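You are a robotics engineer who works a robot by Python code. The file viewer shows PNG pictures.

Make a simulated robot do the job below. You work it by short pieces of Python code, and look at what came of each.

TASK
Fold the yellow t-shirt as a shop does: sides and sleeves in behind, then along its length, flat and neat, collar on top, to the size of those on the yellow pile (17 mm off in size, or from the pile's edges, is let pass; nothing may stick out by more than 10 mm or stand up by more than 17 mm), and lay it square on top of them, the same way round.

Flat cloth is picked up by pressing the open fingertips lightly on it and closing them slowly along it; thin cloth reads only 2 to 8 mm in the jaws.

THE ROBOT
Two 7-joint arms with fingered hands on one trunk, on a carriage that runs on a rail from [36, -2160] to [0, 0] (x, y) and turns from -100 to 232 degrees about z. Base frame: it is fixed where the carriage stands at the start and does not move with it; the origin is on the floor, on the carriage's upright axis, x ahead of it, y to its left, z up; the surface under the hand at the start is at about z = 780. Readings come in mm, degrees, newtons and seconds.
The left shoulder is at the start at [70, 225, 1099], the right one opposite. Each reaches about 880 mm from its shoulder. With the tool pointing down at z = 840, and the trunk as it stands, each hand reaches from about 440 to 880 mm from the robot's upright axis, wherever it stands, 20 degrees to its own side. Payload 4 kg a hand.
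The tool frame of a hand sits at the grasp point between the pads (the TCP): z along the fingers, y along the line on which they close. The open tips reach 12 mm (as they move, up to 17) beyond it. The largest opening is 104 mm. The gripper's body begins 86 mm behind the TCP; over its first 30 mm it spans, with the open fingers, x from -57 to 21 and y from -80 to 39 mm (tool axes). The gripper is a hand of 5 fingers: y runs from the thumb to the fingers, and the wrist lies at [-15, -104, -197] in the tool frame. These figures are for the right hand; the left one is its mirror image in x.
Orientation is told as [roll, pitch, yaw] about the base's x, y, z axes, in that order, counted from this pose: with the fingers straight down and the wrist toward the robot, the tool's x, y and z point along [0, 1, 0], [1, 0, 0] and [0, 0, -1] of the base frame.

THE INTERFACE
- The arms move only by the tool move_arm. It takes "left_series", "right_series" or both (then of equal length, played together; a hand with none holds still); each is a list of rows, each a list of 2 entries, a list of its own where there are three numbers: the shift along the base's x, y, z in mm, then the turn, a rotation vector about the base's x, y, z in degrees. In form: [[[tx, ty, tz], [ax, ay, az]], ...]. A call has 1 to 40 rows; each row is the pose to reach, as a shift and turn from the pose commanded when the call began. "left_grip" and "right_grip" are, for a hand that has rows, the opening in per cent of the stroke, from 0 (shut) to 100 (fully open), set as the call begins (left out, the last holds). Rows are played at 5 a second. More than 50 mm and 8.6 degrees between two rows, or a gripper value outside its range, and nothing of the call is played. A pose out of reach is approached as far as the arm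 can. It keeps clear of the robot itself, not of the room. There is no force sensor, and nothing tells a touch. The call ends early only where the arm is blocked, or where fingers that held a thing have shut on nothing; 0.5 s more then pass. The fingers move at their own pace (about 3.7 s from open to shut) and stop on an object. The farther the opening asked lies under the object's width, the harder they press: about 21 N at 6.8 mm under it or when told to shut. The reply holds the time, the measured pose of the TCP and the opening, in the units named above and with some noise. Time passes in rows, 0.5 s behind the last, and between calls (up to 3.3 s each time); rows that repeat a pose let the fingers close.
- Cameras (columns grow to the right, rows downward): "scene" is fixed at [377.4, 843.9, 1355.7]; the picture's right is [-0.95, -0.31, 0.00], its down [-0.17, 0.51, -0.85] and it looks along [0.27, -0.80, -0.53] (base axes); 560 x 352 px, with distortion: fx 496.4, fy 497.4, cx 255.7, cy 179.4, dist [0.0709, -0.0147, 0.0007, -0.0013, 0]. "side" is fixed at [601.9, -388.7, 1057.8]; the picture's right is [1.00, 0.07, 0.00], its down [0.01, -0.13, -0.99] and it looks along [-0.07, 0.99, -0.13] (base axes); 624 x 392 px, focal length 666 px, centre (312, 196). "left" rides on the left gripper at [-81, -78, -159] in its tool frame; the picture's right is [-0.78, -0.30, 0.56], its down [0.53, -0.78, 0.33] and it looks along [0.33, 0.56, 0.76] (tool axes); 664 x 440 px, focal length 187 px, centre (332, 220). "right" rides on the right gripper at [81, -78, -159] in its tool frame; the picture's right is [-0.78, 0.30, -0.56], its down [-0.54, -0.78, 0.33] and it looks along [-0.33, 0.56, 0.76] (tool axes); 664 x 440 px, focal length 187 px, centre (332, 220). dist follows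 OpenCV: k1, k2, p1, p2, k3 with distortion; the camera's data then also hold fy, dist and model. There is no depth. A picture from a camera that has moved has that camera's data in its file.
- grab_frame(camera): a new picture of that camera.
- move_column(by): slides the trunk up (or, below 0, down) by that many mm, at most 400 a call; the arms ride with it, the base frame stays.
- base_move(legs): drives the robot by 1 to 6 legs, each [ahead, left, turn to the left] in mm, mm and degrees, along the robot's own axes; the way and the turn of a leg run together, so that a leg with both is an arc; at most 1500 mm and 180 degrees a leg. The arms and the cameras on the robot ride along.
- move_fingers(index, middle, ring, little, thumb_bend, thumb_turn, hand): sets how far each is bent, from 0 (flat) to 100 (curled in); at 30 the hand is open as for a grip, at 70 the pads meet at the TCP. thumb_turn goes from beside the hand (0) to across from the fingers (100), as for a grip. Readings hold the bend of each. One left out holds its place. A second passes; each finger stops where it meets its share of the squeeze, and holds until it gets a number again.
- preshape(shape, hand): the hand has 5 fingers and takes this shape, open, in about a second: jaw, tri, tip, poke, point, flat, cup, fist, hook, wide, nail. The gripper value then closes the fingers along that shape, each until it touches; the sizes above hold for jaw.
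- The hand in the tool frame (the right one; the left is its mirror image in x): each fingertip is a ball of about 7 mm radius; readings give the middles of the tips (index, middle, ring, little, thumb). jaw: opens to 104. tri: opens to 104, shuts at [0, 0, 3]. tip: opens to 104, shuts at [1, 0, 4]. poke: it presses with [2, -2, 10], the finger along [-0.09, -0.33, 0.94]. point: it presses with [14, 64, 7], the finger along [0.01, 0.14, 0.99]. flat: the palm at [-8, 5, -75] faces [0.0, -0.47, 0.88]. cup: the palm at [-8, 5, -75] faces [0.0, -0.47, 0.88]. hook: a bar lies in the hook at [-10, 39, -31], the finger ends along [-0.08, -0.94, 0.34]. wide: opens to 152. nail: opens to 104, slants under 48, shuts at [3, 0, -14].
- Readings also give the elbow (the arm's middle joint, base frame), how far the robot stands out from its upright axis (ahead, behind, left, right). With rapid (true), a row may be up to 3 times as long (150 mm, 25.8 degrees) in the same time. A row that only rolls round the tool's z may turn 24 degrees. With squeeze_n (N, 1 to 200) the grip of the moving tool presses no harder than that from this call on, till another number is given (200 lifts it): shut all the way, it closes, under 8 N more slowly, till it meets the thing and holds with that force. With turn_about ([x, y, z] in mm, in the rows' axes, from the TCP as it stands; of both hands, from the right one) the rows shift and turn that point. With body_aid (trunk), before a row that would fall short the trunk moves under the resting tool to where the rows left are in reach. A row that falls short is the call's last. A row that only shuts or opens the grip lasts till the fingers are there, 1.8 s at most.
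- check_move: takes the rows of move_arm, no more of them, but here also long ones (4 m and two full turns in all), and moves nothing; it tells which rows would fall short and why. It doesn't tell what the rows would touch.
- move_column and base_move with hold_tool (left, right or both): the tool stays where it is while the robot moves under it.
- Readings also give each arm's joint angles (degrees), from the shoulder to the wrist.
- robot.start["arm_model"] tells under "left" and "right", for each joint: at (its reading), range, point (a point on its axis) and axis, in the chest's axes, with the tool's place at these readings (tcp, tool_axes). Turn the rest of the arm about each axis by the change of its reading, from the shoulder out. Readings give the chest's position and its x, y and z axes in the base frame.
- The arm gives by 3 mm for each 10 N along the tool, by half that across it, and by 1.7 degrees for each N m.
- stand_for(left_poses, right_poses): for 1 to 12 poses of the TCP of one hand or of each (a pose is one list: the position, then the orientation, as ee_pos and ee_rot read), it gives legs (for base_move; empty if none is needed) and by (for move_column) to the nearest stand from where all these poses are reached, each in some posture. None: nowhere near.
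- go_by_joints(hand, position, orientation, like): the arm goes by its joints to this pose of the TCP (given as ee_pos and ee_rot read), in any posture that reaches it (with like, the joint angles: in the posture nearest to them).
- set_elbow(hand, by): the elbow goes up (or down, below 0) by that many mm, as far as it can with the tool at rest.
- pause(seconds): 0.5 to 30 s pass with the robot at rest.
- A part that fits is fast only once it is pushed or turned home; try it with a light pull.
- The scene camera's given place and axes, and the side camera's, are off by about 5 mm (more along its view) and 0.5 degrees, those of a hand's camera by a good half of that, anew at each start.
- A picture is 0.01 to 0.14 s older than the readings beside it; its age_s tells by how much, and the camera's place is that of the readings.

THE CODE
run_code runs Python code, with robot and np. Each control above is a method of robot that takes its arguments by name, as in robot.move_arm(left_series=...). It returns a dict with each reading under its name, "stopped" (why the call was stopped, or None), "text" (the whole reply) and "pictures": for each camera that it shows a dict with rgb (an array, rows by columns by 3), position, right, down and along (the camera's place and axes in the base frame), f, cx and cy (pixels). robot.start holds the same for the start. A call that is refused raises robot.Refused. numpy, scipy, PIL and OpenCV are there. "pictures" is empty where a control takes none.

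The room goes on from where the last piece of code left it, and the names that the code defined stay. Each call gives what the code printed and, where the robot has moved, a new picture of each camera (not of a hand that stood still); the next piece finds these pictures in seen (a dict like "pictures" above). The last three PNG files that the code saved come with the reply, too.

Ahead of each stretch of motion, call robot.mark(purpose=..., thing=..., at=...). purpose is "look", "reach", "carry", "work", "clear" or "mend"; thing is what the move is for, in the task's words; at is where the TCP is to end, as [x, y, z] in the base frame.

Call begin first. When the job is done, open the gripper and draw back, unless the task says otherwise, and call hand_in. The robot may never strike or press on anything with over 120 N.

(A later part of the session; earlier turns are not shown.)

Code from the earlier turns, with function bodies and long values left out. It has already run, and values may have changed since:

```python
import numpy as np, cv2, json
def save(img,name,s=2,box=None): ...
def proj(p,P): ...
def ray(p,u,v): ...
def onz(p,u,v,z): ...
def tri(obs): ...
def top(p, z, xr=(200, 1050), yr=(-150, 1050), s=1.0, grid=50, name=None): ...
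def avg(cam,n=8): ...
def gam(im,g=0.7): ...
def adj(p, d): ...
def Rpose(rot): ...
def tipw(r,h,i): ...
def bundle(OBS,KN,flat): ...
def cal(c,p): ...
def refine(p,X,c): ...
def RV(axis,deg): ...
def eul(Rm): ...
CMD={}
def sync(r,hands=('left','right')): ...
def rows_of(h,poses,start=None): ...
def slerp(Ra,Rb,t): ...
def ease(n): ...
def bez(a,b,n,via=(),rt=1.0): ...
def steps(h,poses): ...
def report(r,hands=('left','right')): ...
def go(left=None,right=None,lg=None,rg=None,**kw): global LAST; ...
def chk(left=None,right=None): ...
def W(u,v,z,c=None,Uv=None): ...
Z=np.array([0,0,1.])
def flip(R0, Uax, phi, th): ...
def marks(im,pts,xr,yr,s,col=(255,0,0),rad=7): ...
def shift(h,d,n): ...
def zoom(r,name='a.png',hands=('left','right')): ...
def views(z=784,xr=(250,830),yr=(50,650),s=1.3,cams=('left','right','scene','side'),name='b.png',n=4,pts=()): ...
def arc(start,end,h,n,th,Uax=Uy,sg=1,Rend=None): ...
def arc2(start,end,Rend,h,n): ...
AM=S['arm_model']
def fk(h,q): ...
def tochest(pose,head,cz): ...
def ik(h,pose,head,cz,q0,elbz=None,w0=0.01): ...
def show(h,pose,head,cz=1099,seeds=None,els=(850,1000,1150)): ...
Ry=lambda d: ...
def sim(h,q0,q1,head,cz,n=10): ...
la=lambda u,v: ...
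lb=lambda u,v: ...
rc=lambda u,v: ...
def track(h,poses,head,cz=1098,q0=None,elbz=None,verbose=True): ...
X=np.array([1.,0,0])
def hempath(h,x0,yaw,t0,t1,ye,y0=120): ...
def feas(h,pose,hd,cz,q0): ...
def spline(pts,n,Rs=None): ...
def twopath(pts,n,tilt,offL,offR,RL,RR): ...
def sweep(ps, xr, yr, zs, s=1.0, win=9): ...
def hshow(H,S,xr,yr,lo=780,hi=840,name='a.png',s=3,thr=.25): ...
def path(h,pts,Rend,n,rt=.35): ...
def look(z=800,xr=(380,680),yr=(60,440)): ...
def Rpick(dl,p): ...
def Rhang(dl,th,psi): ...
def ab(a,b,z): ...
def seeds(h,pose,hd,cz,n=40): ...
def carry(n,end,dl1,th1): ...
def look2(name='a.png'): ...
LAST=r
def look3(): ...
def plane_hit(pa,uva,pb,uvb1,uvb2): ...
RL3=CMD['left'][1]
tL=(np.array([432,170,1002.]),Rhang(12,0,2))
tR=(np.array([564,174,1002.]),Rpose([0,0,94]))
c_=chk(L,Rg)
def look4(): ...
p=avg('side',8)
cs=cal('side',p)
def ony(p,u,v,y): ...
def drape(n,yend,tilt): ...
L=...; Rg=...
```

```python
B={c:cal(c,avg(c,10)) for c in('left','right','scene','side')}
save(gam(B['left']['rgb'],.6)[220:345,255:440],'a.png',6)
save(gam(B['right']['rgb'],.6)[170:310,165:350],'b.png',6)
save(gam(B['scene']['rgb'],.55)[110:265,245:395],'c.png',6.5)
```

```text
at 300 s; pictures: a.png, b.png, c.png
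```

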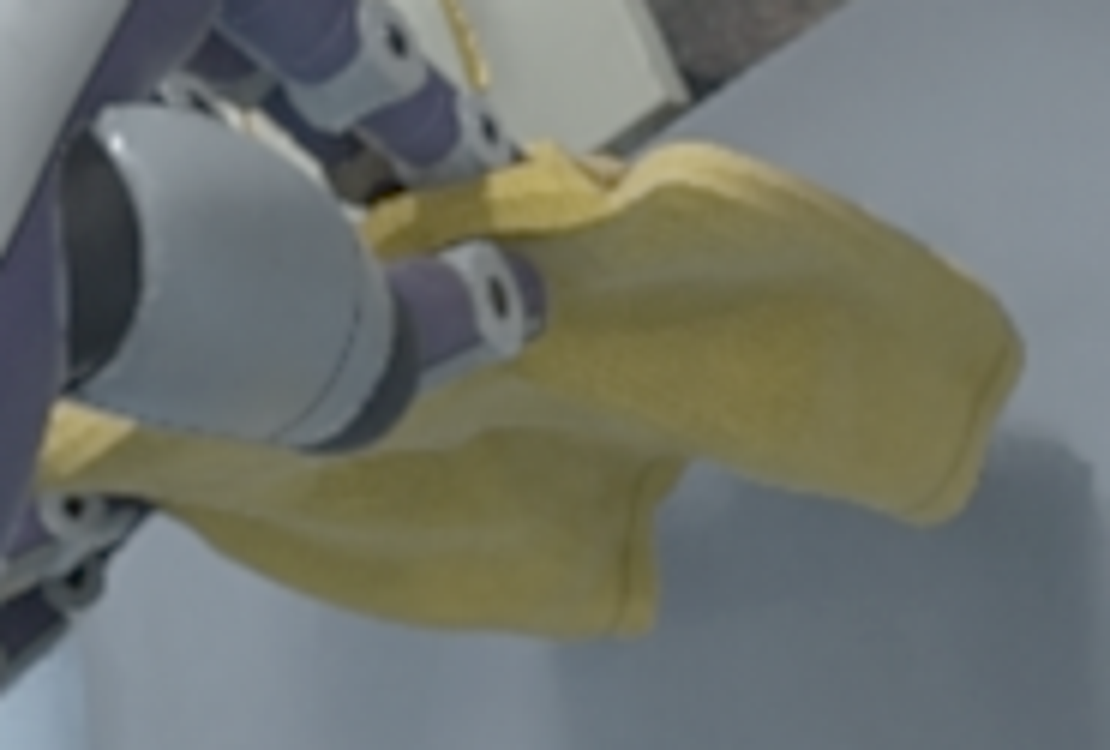

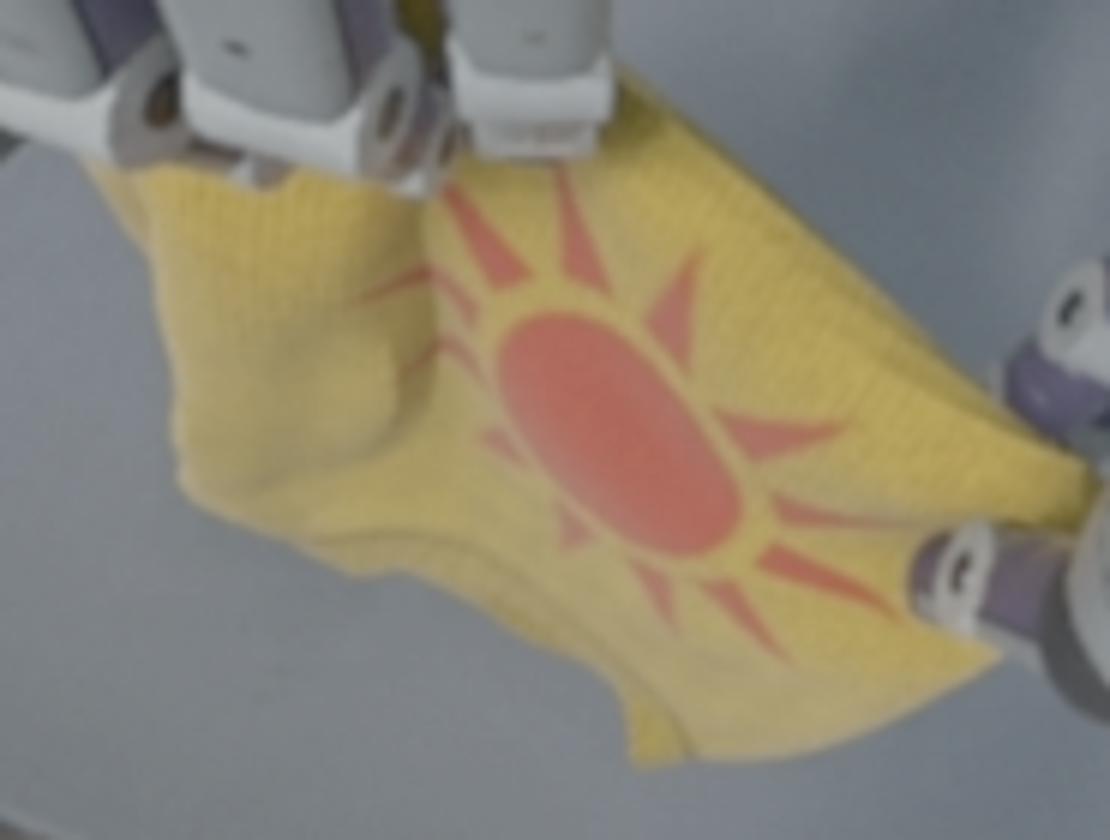

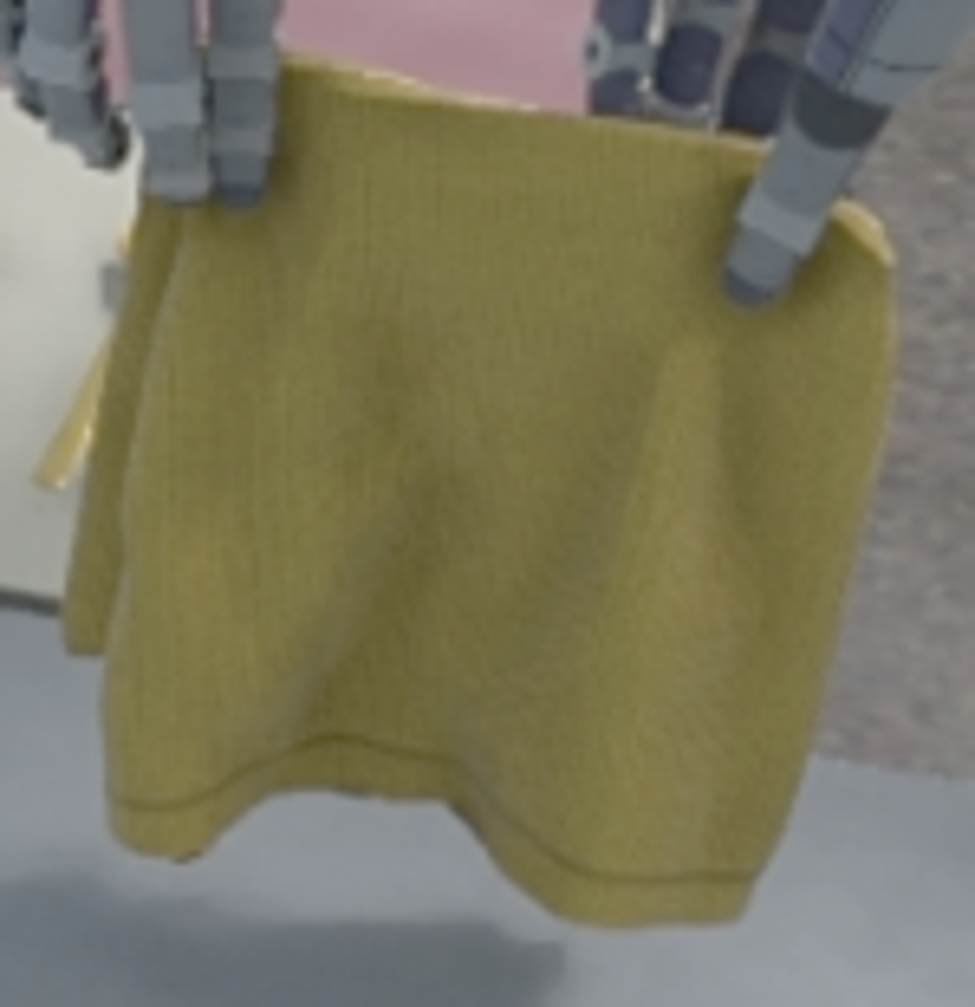

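```python
Lf=lambda u,v:(B['left'],255+u/6,220+v/6); Rf=lambda u,v:(B['right'],165+u/6,170+v/6); Sc=lambda u,v:(B['scene'],245+u/6.5,110+v/6.5); Sd=lambda u,v:(B['side'],110+u/4,120+v/4)
for nm,o in (('hem near',[Lf(1020,360),Sc(742,918),Sd(200,1000)]),('hem near2',[Sc(742,918),Sd(200,1000)]),('hem far',[Lf(650,632),Sc(125,845)]),
  ('hem near bulge',[Lf(940,522),Sc(590,925)]),('collar far tip',[Rf(640,768),Sd(868,1075)]),('shoulder near',[Rf(185,485),Sd(275,1070)]),
  ('shoulder far',[Sc(70,650),Sd(1018,980)]),('sun',[Rf(620,435),Sd(570,382)]),('down ray',[Rf(565,550),Sd(608,645)]),('up ray',[Rf(560,165),Sd(520,130)])):
    p,e=tri(o); print(nm,p.round(),np.round(e,1).tolist())
```

```text
hem near [418. 194. 816.] [[1.1, -3.2], [-1.1, 1.5], [3.0, -3.6]]
hem near2 [417. 189. 815.] [[0.0, -0.0], [0.0, 0.0]]
hem far [566. 226. 825.] [[-2.4, -0.0], [1.7, 2.1]]
hem near bulge [451. 228. 836.] [[1.2, -0.1], [-0.8, -0.7]]
collar far tip [577. 137. 825.] [[-1.1, -0.3], [2.0, -0.7]]
shoulder near [444. 146. 817.] [[1.3, 0.4], [-2.0, -0.0]]
shoulder far [606. 159. 836.] [[-0.3, -0.1], [-0.7, 0.2]]
sun [510. 161. 966.] [[1.1, 0.4], [-1.3, 0.3]]
down ray [519. 154. 911.] [[0.3, 0.1], [-0.5, 0.1]]
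up ray [ 488.  170. 1019.] [[13.5, 6.6], [-13.5, 0.5]]
at 300 s; pictures: none, as the robot has not moved
```

```python
def pairpath(pts,yaws,tl,tr,n,dzl=None):
    pl,Rl=CMD['left']; pr,Rr=CMD['right']; c=(pl+pr)/2
    ps,ts,s=spline([c]+pts,n); L=[];Rg=[]
    for p,t in zip(ps,ts):
        Rz=RV(Z,np.interp(t,s,[0]+yaws)); dz=0 if dzl is None else np.interp(t,s,[0]+dzl)
        L.append((p+Rz@(pl-c)+Z*dz,Rz@RV(X,-np.interp(t,s,[0]+tl))@Rl)); Rg.append((p+Rz@(pr-c)-Z*dz,Rz@RV(X,-np.interp(t,s,[0]+tr))@Rr))
    return L,Rg
La,Ra=pairpath([(550,160,1003),(596,150,995)],[22,44],[0,0],[0,0],10,[2,4])
keep=dict(CMD); CMD['left']=La[-1]; CMD['right']=Ra[-1]
dv=np.array([-.695,.719,0]); c0=np.array([596,150,0.])
pts=[c0+dv*d+Z*z for d,z in((18,972),(70,930),(130,885),(190,843),(222,822))]
Lb,Rb=pairpath(pts,[0]*5,[0]*5,[0]*5,16)
ax=RV(Z,44)@X; ts=ease(16)
Lb=[(p-Z*4*t,RV(ax,-40*t)@Rm) for (p,Rm),t in zip(Lb,ts)]; Rb=[(p+Z*4*t,RV(ax,-30*t)@Rm) for (p,Rm),t in zip(Rb,ts)]
CMD.update(keep)
print(Lb[-1][0],Rb[-1][0])
c_=chk(La+Lb,Ra+Rb)
o=track('right',(Ra+Rb)[1::3],25.4); o=track('left',(La+Lb)[1::3],25.4)
```

```text
[395.62288992 262.33186795 822.        ] [487.79711008 356.90413205 822.        ]
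every row is in reach
left fingertips at the last pose, as now bent (base frame): [[397.0, 254.0, 820.0], [410.0, 267.0, 823.0], [413.0, 284.0, 826.0], [415.0, 298.0, 838.0], [391.0, 269.0, 811.0]]
right fingertips at the last pose, as now bent (base frame): [[483.0, 351.0, 818.0], [493.0, 363.0, 816.0], [506.0, 377.0, 821.0], [511.0, 394.0, 830.0], [500.0, 346.0, 827.0]]
0 [ 578  178 1002] hd 25 [ 87  33 -67  81 101 -77 -27] err 0.0 marg 37 5 el [ 499 -202 1091]
1 [ 608  186 1001] hd 25 [ 88  26 -66  63 107 -87 -50] err 0.0 marg 28 5 el [ 500 -156 1094]
2 [633 194 995] hd 25 [ 91  14 -66  39 108 -99 -75] err 0.0 marg 16 5 el [ 490  -91 1111]
3 [638 202 983] hd 25 [  93    7  -67   26  107 -103  -88] err 0.0 marg 11 5 el [ 477  -51 1121]
4 [615 225 950] hd 25 [ 89   8 -70  37 104 -98 -80] err 0.0 marg 17 5 el [ 479  -55 1100]
5 [580 261 914] hd 25 [ 87   5 -74  43 100 -93 -73] err 0.0 marg 22 5 el [ 471  -36 1086]
6 [544 299 875] hd 25 [ 85  -2 -78  44  95 -89 -67] err 0.0 marg 21 1 el [ 453   -1 1074]
7 [511 333 843] hd 25 [ 84 -11 -83  38  91 -87 -64] err 0.0 marg 12 1 el [ 422   42 1067]
8 [488 357 822] hd 25 [ 83 -19 -86  29  88 -86 -65] err 0.0 marg 3 1 el [ 386   79 1062]
0 [ 448  159 1004] hd 25 [ 79  20 -58 101  93 -82 -33] err 0.0 marg 32 5 el [ 213  462 1044]
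1 [ 486  135 1005] hd 25 [ 81  15 -61  97  83 -79 -18] err 0.0 marg 36 5 el [ 235  438 1055]
2 [ 530  112 1002] hd 25 [ 83   8 -65  91  71 -78  -1] err 0.0 marg 30 1 el [ 259  405 1067]
3 [546 107 990] hd 25 [ 83   6 -66  90  65 -76   6] err 0.0 marg 29 1 el [ 264  396 1063]
4 [523 130 956] hd 25 [ 75  16 -66 102  60 -70   8] err 0.0 marg 38 1 el [ 227  438 1018]
5 [488 167 918] hd 25 [ 64  28 -64 114  55 -58   8] err 0.0 marg 29 3 el [158 484 969]
6 [452 204 878] hd 25 [ 51  42 -62 121  52 -41   4] err 0.0 marg 22 3 el [ 69 517 939]
7 [419 239 844] hd 25 [ 43  53 -64 122  55 -20  -3] err 0.0 marg 21 3 el [ -6 537 946]
8 [396 262 822] hd 25 [ 48  61 -79 121  55  -1  -3] err 0.0 marg 23 3 el [-33 553 982]
at 300 s; pictures: scene, side
```

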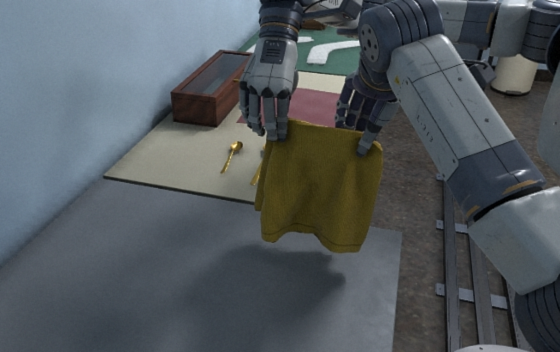

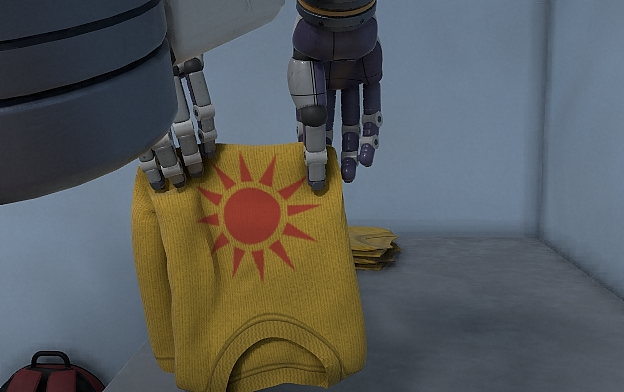

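```python
keep=dict(CMD); CMD['left']=La[-1]; CMD['right']=Ra[-1]
pts=[c0+dv*d+Z*z for d,z in((22,976),(70,957),(122,914),(178,864),(224,823))]
Lb,Rb=pairpath(pts,[0]*5,[0]*5,[0]*5,18); ts=ease(18)
Lb=[(p-Z*4*t,RV(ax,-40*t)@Rm) for (p,Rm),t in zip(Lb,ts)]; Rb=[(p+Z*4*t,RV(ax,-28*t)@Rm) for (p,Rm),t in zip(Rb,ts)]
CMD.update(keep)
k=12; print(Lb[k-1][0])
r=go(La+Lb[:k],Ra+Rb[:k])
def look5():
    A={c:avg(c,4) for c in('left','right','scene','side')}
    save(np.hstack([gam(A['right']['rgb'],.7)[100:440,60:460],gam(A['left']['rgb'],.7)[100:440,200:600]]),'a.png',2)
    save(np.hstack([gam(A['scene']['rgb'],.7)[130:352,175:415],gam(A['side']['rgb'],.7)[170:392,130:430]]),'b.png',3); return A
A51=look5()
```

```text
[438.13238217 218.35442201 880.02403944]
["left joints allow a turn about the tool's z of: [270.0, -110.0]", "right joints allow a turn about the tool's z of: [170.0, -10.0]"]
t 305.3 stopped None chest z 1097.8
left [438.4 218.  880. ] [11.2, -28.1, -43.8] err [ 0.3 -0.4 -0. ] [ 0.2 -0.1  0.1] open 0.0 bend [68.0, 69.0, 71.0, 72.0, 69.0, 100.0]
   tips [[439.5, 209.4, 876.3], [451.8, 222.7, 880.3], [456.7, 238.1, 884.5], [433.4, 226.2, 871.3]] joints [50.5, 46.2, -62.2, 123.3, 53.3, -36.7, 3.1] elbow [44.0, 529.0, 947.0]
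right [530.6 312.6 877.5] [1.4, 19.3, 138.1] err [ 0.3 -0.3 -0.2] [ 0.3  0.2 -0.1] open 0.0 bend [70.0, 71.0, 72.0, 72.0, 66.0, 100.0]
   tips [[525.2, 307.6, 872.9], [536.0, 318.8, 871.7], [549.0, 332.6, 877.4], [541.9, 300.3, 878.9]] joints [87.5, -3.4, -83.5, 42.9, 100.0, -86.7, -66.0] elbow [448.0, 8.9, 1085.0]
at 305 s; pictures: scene, right, left, side, a.png, b.png
```

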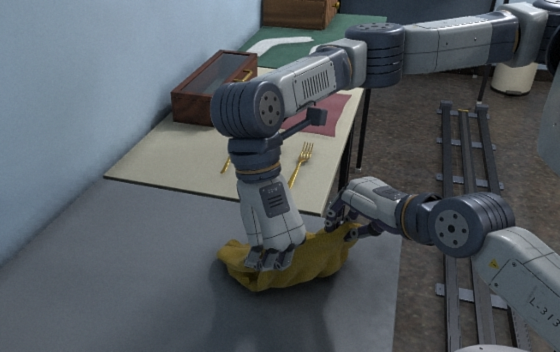

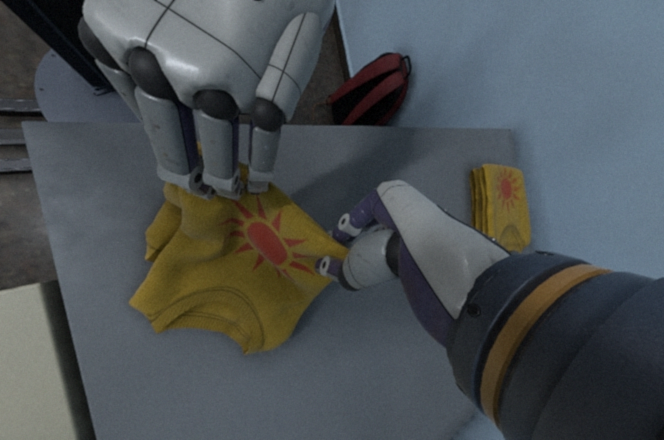

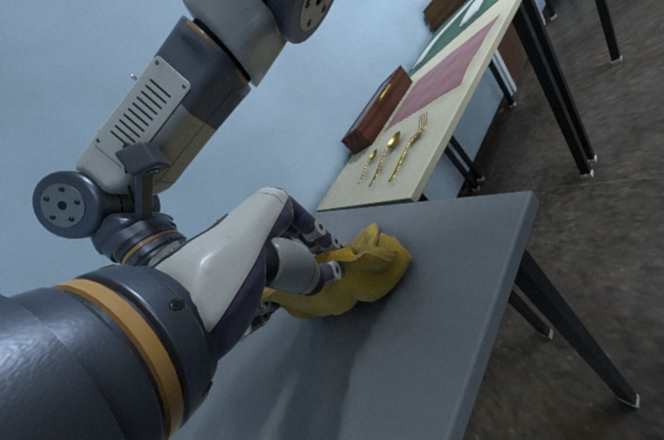

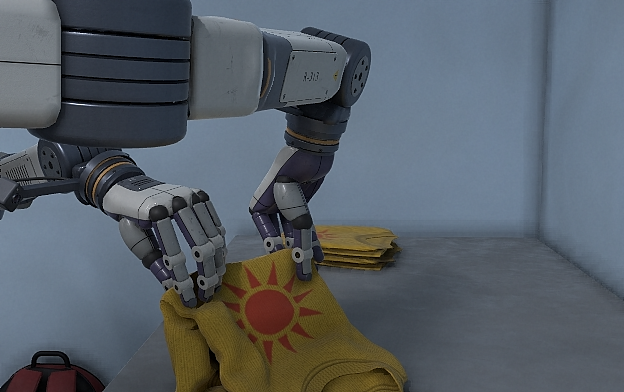

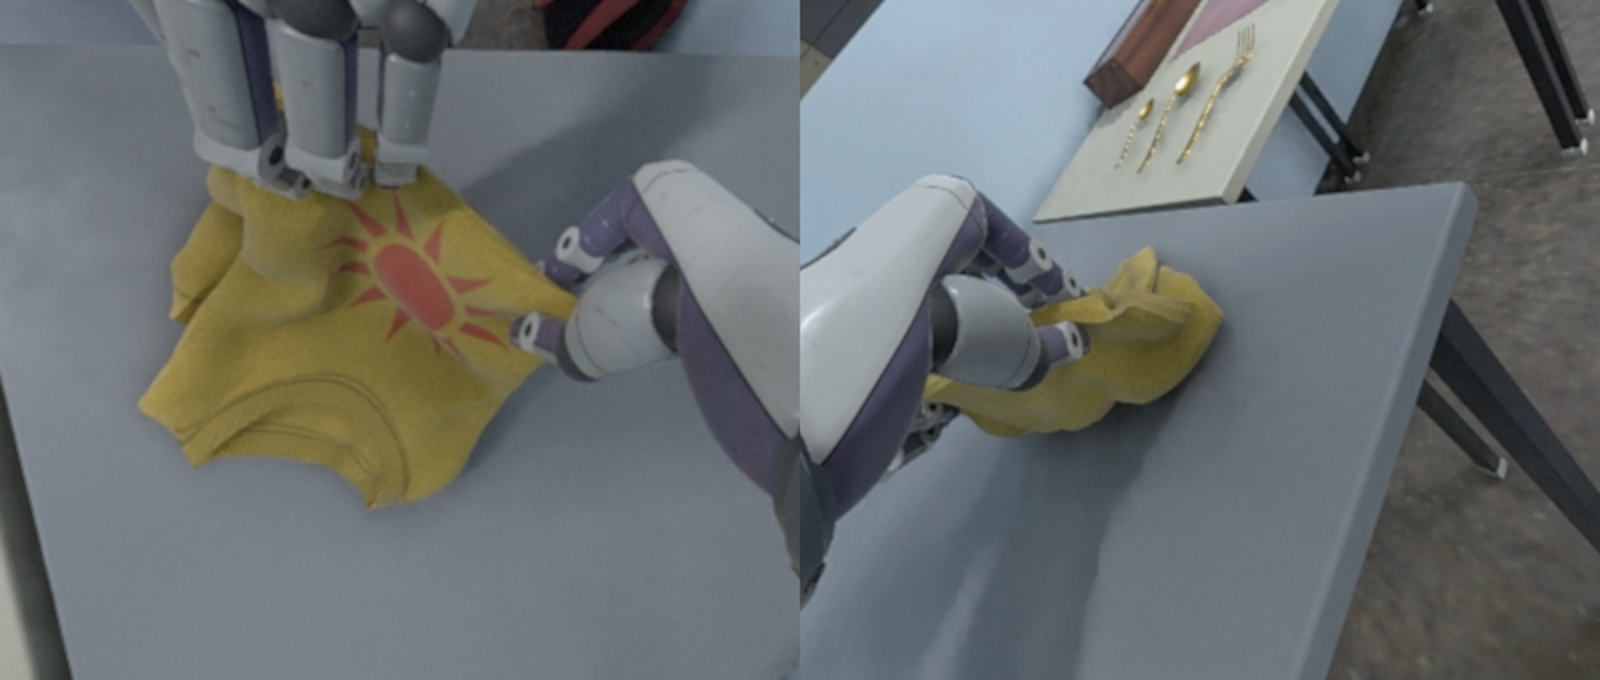

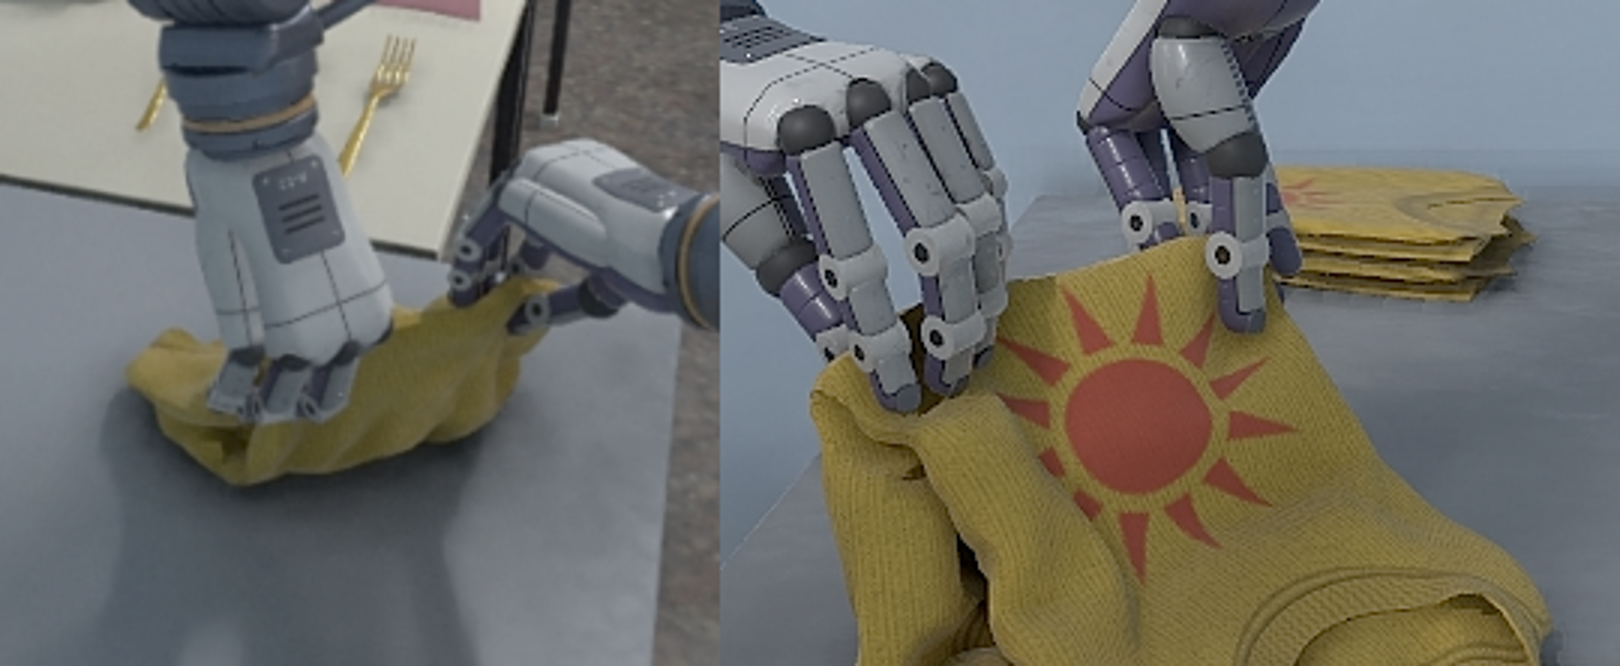

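```python
import inspect
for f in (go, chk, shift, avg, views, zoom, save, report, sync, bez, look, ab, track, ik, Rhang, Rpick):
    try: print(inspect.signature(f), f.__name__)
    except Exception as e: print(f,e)
print(len(Lb),len(Rb))
for i in range(11,len(Lb)): print(i,np.round(Lb[i][0]),np.round(eul(Lb[i][1])),np.round(Rb[i][0]),np.round(eul(Rb[i][1])))
print({k:v for k,v in LAST.items() if k not in('pictures','text')})
```

```text
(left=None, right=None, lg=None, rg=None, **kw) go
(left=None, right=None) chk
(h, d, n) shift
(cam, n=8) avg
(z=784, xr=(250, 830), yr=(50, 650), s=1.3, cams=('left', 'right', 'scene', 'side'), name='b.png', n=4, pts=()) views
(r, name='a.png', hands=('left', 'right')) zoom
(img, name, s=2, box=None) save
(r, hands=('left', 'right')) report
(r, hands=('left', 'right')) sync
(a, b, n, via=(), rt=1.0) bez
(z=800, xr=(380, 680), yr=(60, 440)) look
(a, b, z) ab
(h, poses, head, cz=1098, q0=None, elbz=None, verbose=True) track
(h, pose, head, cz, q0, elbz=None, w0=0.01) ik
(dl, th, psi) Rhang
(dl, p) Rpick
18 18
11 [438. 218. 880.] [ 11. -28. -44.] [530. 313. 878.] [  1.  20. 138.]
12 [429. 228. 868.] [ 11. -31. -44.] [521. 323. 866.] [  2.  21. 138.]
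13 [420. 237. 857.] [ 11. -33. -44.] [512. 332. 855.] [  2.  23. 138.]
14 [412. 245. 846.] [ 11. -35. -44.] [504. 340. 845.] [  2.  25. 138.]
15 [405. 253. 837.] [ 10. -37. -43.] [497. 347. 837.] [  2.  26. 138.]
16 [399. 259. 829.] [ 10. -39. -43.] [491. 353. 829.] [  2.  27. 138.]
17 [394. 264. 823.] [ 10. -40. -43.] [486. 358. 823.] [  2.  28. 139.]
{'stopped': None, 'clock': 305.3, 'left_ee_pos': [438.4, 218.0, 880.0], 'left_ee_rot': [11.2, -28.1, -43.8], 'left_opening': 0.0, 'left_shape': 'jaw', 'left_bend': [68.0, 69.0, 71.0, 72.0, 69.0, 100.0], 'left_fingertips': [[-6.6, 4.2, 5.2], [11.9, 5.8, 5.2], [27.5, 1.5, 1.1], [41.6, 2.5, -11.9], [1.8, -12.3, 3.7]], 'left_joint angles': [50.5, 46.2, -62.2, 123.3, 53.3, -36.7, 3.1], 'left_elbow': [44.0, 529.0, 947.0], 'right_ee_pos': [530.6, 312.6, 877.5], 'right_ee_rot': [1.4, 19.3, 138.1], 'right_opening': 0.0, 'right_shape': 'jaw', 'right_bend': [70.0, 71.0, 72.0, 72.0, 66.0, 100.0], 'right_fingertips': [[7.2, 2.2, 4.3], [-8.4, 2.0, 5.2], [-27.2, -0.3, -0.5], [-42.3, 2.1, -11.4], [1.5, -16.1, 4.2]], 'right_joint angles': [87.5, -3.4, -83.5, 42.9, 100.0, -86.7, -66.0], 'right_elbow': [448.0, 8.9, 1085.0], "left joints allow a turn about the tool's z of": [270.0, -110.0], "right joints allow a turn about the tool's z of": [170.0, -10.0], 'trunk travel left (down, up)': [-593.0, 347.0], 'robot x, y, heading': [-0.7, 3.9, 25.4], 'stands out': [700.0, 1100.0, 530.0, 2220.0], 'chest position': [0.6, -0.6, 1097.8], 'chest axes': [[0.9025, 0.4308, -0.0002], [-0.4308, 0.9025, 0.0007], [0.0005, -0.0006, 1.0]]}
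at 305 s; pictures: none, as the robot has not moved
```

```python
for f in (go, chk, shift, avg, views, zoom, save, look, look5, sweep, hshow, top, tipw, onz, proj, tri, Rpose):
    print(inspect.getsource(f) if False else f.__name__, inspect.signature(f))
A={c:avg(c,4) for c in ('left','right','scene','side')}
print(type(A['left']), A['left'].keys())
save(A['scene']['rgb'],'a.png',s=2)
save(A['side']['rgb'],'b.png',s=2)
im=np.concatenate([A['left']['rgb'],A['right']['rgb']],0)
save(im,'c.png',s=1.5)
```

```text
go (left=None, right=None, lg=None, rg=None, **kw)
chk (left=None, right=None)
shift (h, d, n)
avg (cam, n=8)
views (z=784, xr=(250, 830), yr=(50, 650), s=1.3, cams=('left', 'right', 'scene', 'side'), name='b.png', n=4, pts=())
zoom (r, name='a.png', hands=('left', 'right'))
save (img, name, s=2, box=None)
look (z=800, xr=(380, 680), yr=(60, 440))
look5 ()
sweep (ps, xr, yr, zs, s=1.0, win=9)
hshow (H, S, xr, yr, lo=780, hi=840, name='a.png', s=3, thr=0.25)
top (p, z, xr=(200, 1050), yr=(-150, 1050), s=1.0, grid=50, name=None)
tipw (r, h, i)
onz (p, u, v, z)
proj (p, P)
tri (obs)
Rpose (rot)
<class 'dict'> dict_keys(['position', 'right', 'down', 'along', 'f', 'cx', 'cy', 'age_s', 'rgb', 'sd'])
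at 305 s; pictures: a.png, b.png, c.png
```

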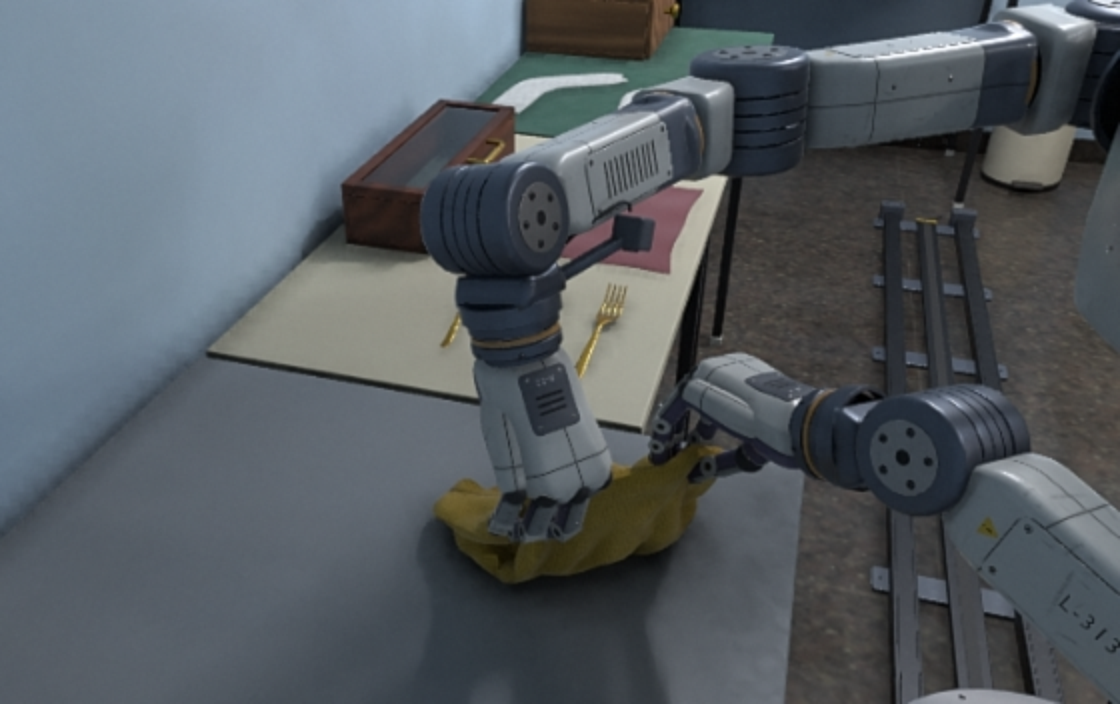

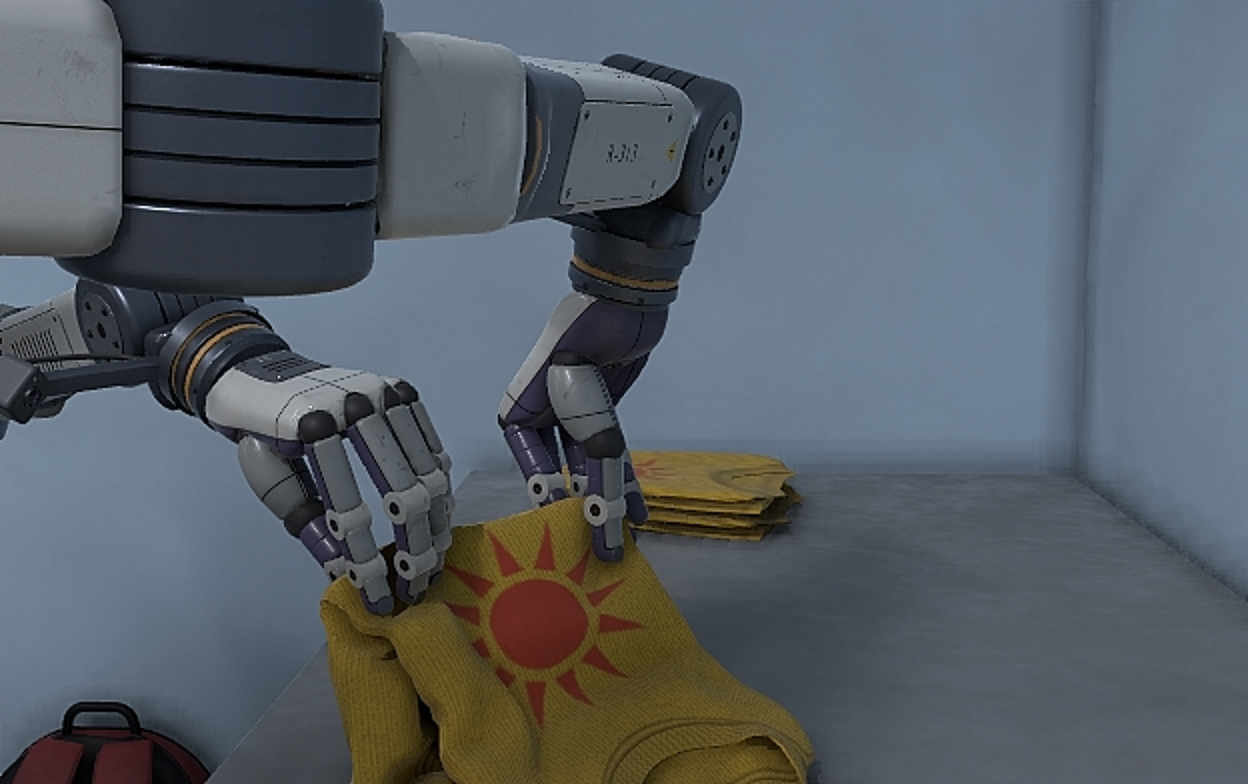

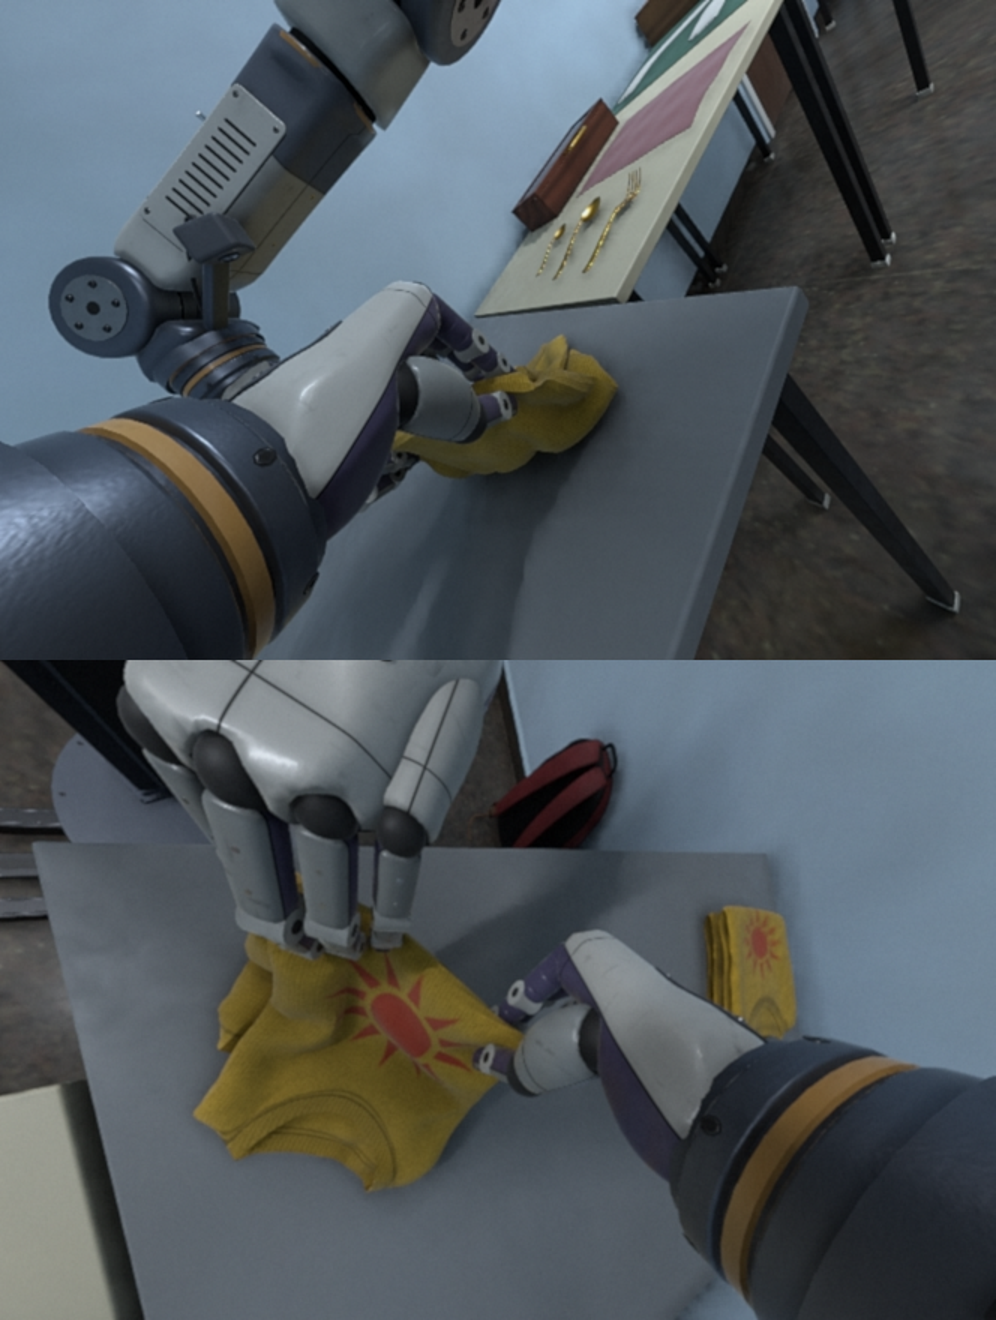

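```python
A={c:avg(c,12) for c in ('left','right','scene','side')}
save(gam(A['scene']['rgb']),'a.png',s=6,box=(205,205,375,305))
save(gam(A['left']['rgb']),'b.png',s=6,box=(250,210,430,330))
save(gam(A['right']['rgb']),'c.png',s=4.5,box=(115,150,365,370))
import json
print(json.dumps(robot.start['arm_model']['left'])[:2000])
```

```text
{"at": [-8.2, 66.94, 50.51, 120.26, 77.42, -100.27, 11.57], "range": [[-66.0, 170.0], [-23.0, 147.0], [-147.0, 147.0], [2.0, 144.0], [-164.0, 164.0], [-115.0, 115.0], [-172.0, 172.0]], "point": [[70.0, 155.0, 0.0], [70.0, 225.0, 0.0], [64.3, 318.8, -39.5], [65.6, 543.9, -119.6], [139.5, 542.1, -45.9], [283.0, 498.0, 111.6], [316.2, 498.0, 67.8]], "axis": [[0.0, -1.0, 0.0], [0.9898, 0.0, -0.1426], [0.0559, -0.9201, 0.3877], [0.6804, -0.2491, -0.6892], [-0.6593, 0.2025, -0.7241], [-0.1641, -0.9786, -0.1243], [-0.6044, 0.0002, 0.7967]], "slides": [false, false, false, false, false, false, false], "tcp": [388.0, 483.2, -85.3], "tool_axes": [[0.0045, 1.0, 0.0032], [1.0, -0.0045, 0.0032], [0.0032, 0.0031, -1.0]]}
at 305 s; pictures: a.png, b.png, c.png
```

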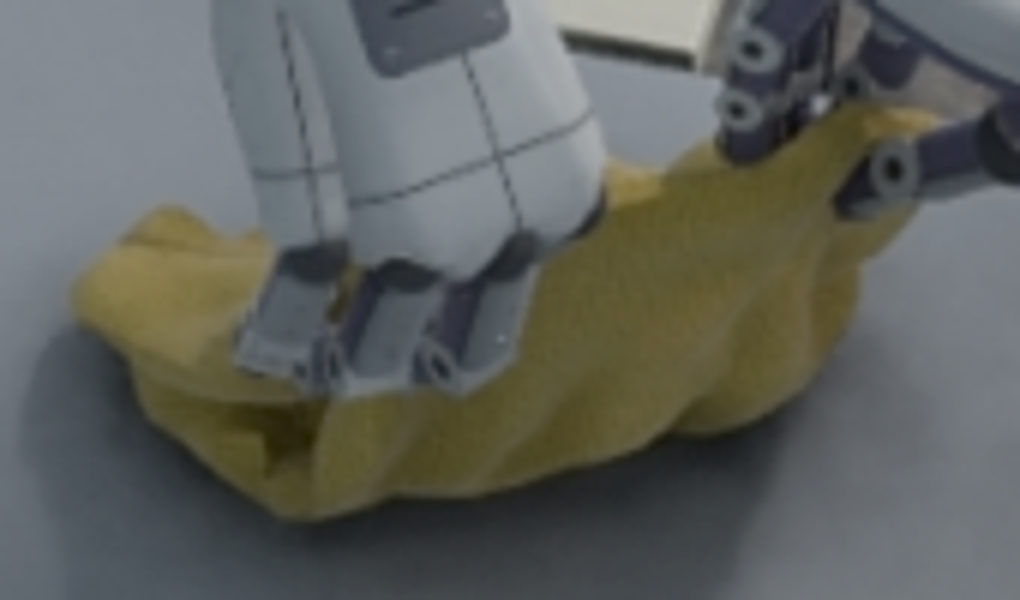

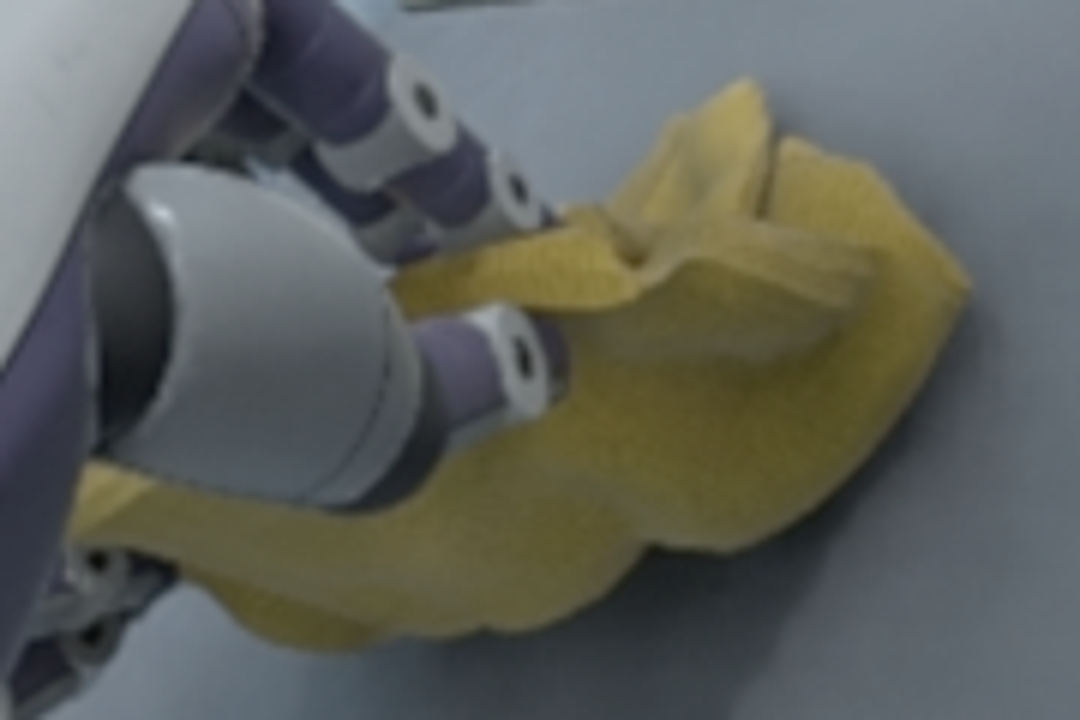

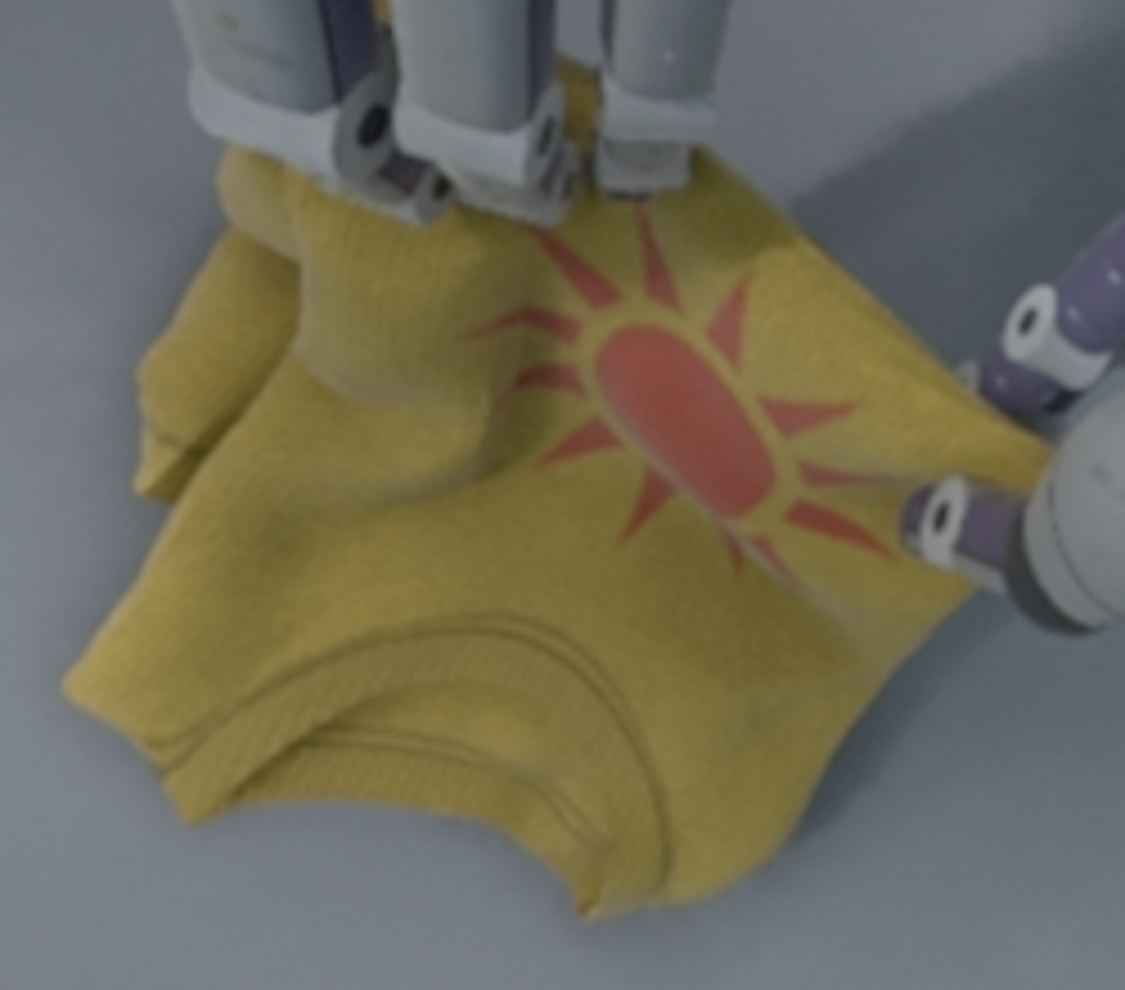

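```python
robot.mark(purpose='mend',thing='yellow t-shirt',at=[394,264,823])
r=go(Lb[12:],Rb[12:]); LAST=r
report(r)
A={c:avg(c,8) for c in ('left','right','scene','side')}
save(gam(A['scene']['rgb']),'a.png',s=5,box=(205,200,405,330))
save(gam(A['side']['rgb']),'b.png',s=3,box=(80,200,440,392))
save(gam(A['right']['rgb']),'c.png',s=4,box=(115,150,385,400))
```

```text
["left joints allow a turn about the tool's z of: [0.0, 0.0]", "right joints allow a turn about the tool's z of: [120.0, 0.0]"]
t 307.1 stopped None chest z 1097.8
left [393.6 263.8 822.4] [10.2, -40.0, -43.4] err [-0.6  0.  -0.6] [-0.1  0.  -0.1] open 0.0 bend [68.0, 69.0, 71.0, 72.0, 69.0, 100.0]
   tips [[395.0, 254.8, 820.3], [406.9, 268.6, 823.8], [411.4, 284.5, 826.3], [390.0, 270.6, 811.9]] joints [49.7, 61.8, -80.4, 120.7, 67.2, 0.1, -14.9] elbow [-34.0, 555.0, 985.0]
right [486.1 357.6 823.1] [2.4, 28.0, 138.7] err [-0.3 -0.7  0.1] [-0.2  0.1  0. ] open 0.0 bend [70.0, 71.0, 72.0, 72.0, 66.0, 100.0]
   tips [[482.6, 352.1, 819.4], [492.1, 363.2, 817.3], [504.5, 377.7, 822.7], [497.1, 345.7, 827.0]] joints [84.0, -17.9, -88.4, 30.0, 93.3, -84.8, -64.5] elbow [392.0, 74.0, 1065.0]
t 307.1 stopped None chest z 1097.8
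left [393.6 263.8 822.4] [10.2, -40.0, -43.4] err [-0.6  0.  -0.6] [-0.1  0.  -0.1] open 0.0 bend [68.0, 69.0, 71.0, 72.0, 69.0, 100.0]
   tips [[395.0, 254.8, 820.3], [406.9, 268.6, 823.8], [411.4, 284.5, 826.3], [390.0, 270.6, 811.9]] joints [49.7, 61.8, -80.4, 120.7, 67.2, 0.1, -14.9] elbow [-34.0, 555.0, 985.0]
right [486.1 357.6 823.1] [2.4, 28.0, 138.7] err [-0.3 -0.7  0.1] [-0.2  0.1  0. ] open 0.0 bend [70.0, 71.0, 72.0, 72.0, 66.0, 100.0]
   tips [[482.6, 352.1, 819.4], [492.1, 363.2, 817.3], [504.5, 377.7, 822.7], [497.1, 345.7, 827.0]] joints [84.0, -17.9, -88.4, 30.0, 93.3, -84.8, -64.5] elbow [392.0, 74.0, 1065.0]
at 307 s; pictures: scene, right, left, side, a.png, b.png, c.png
```

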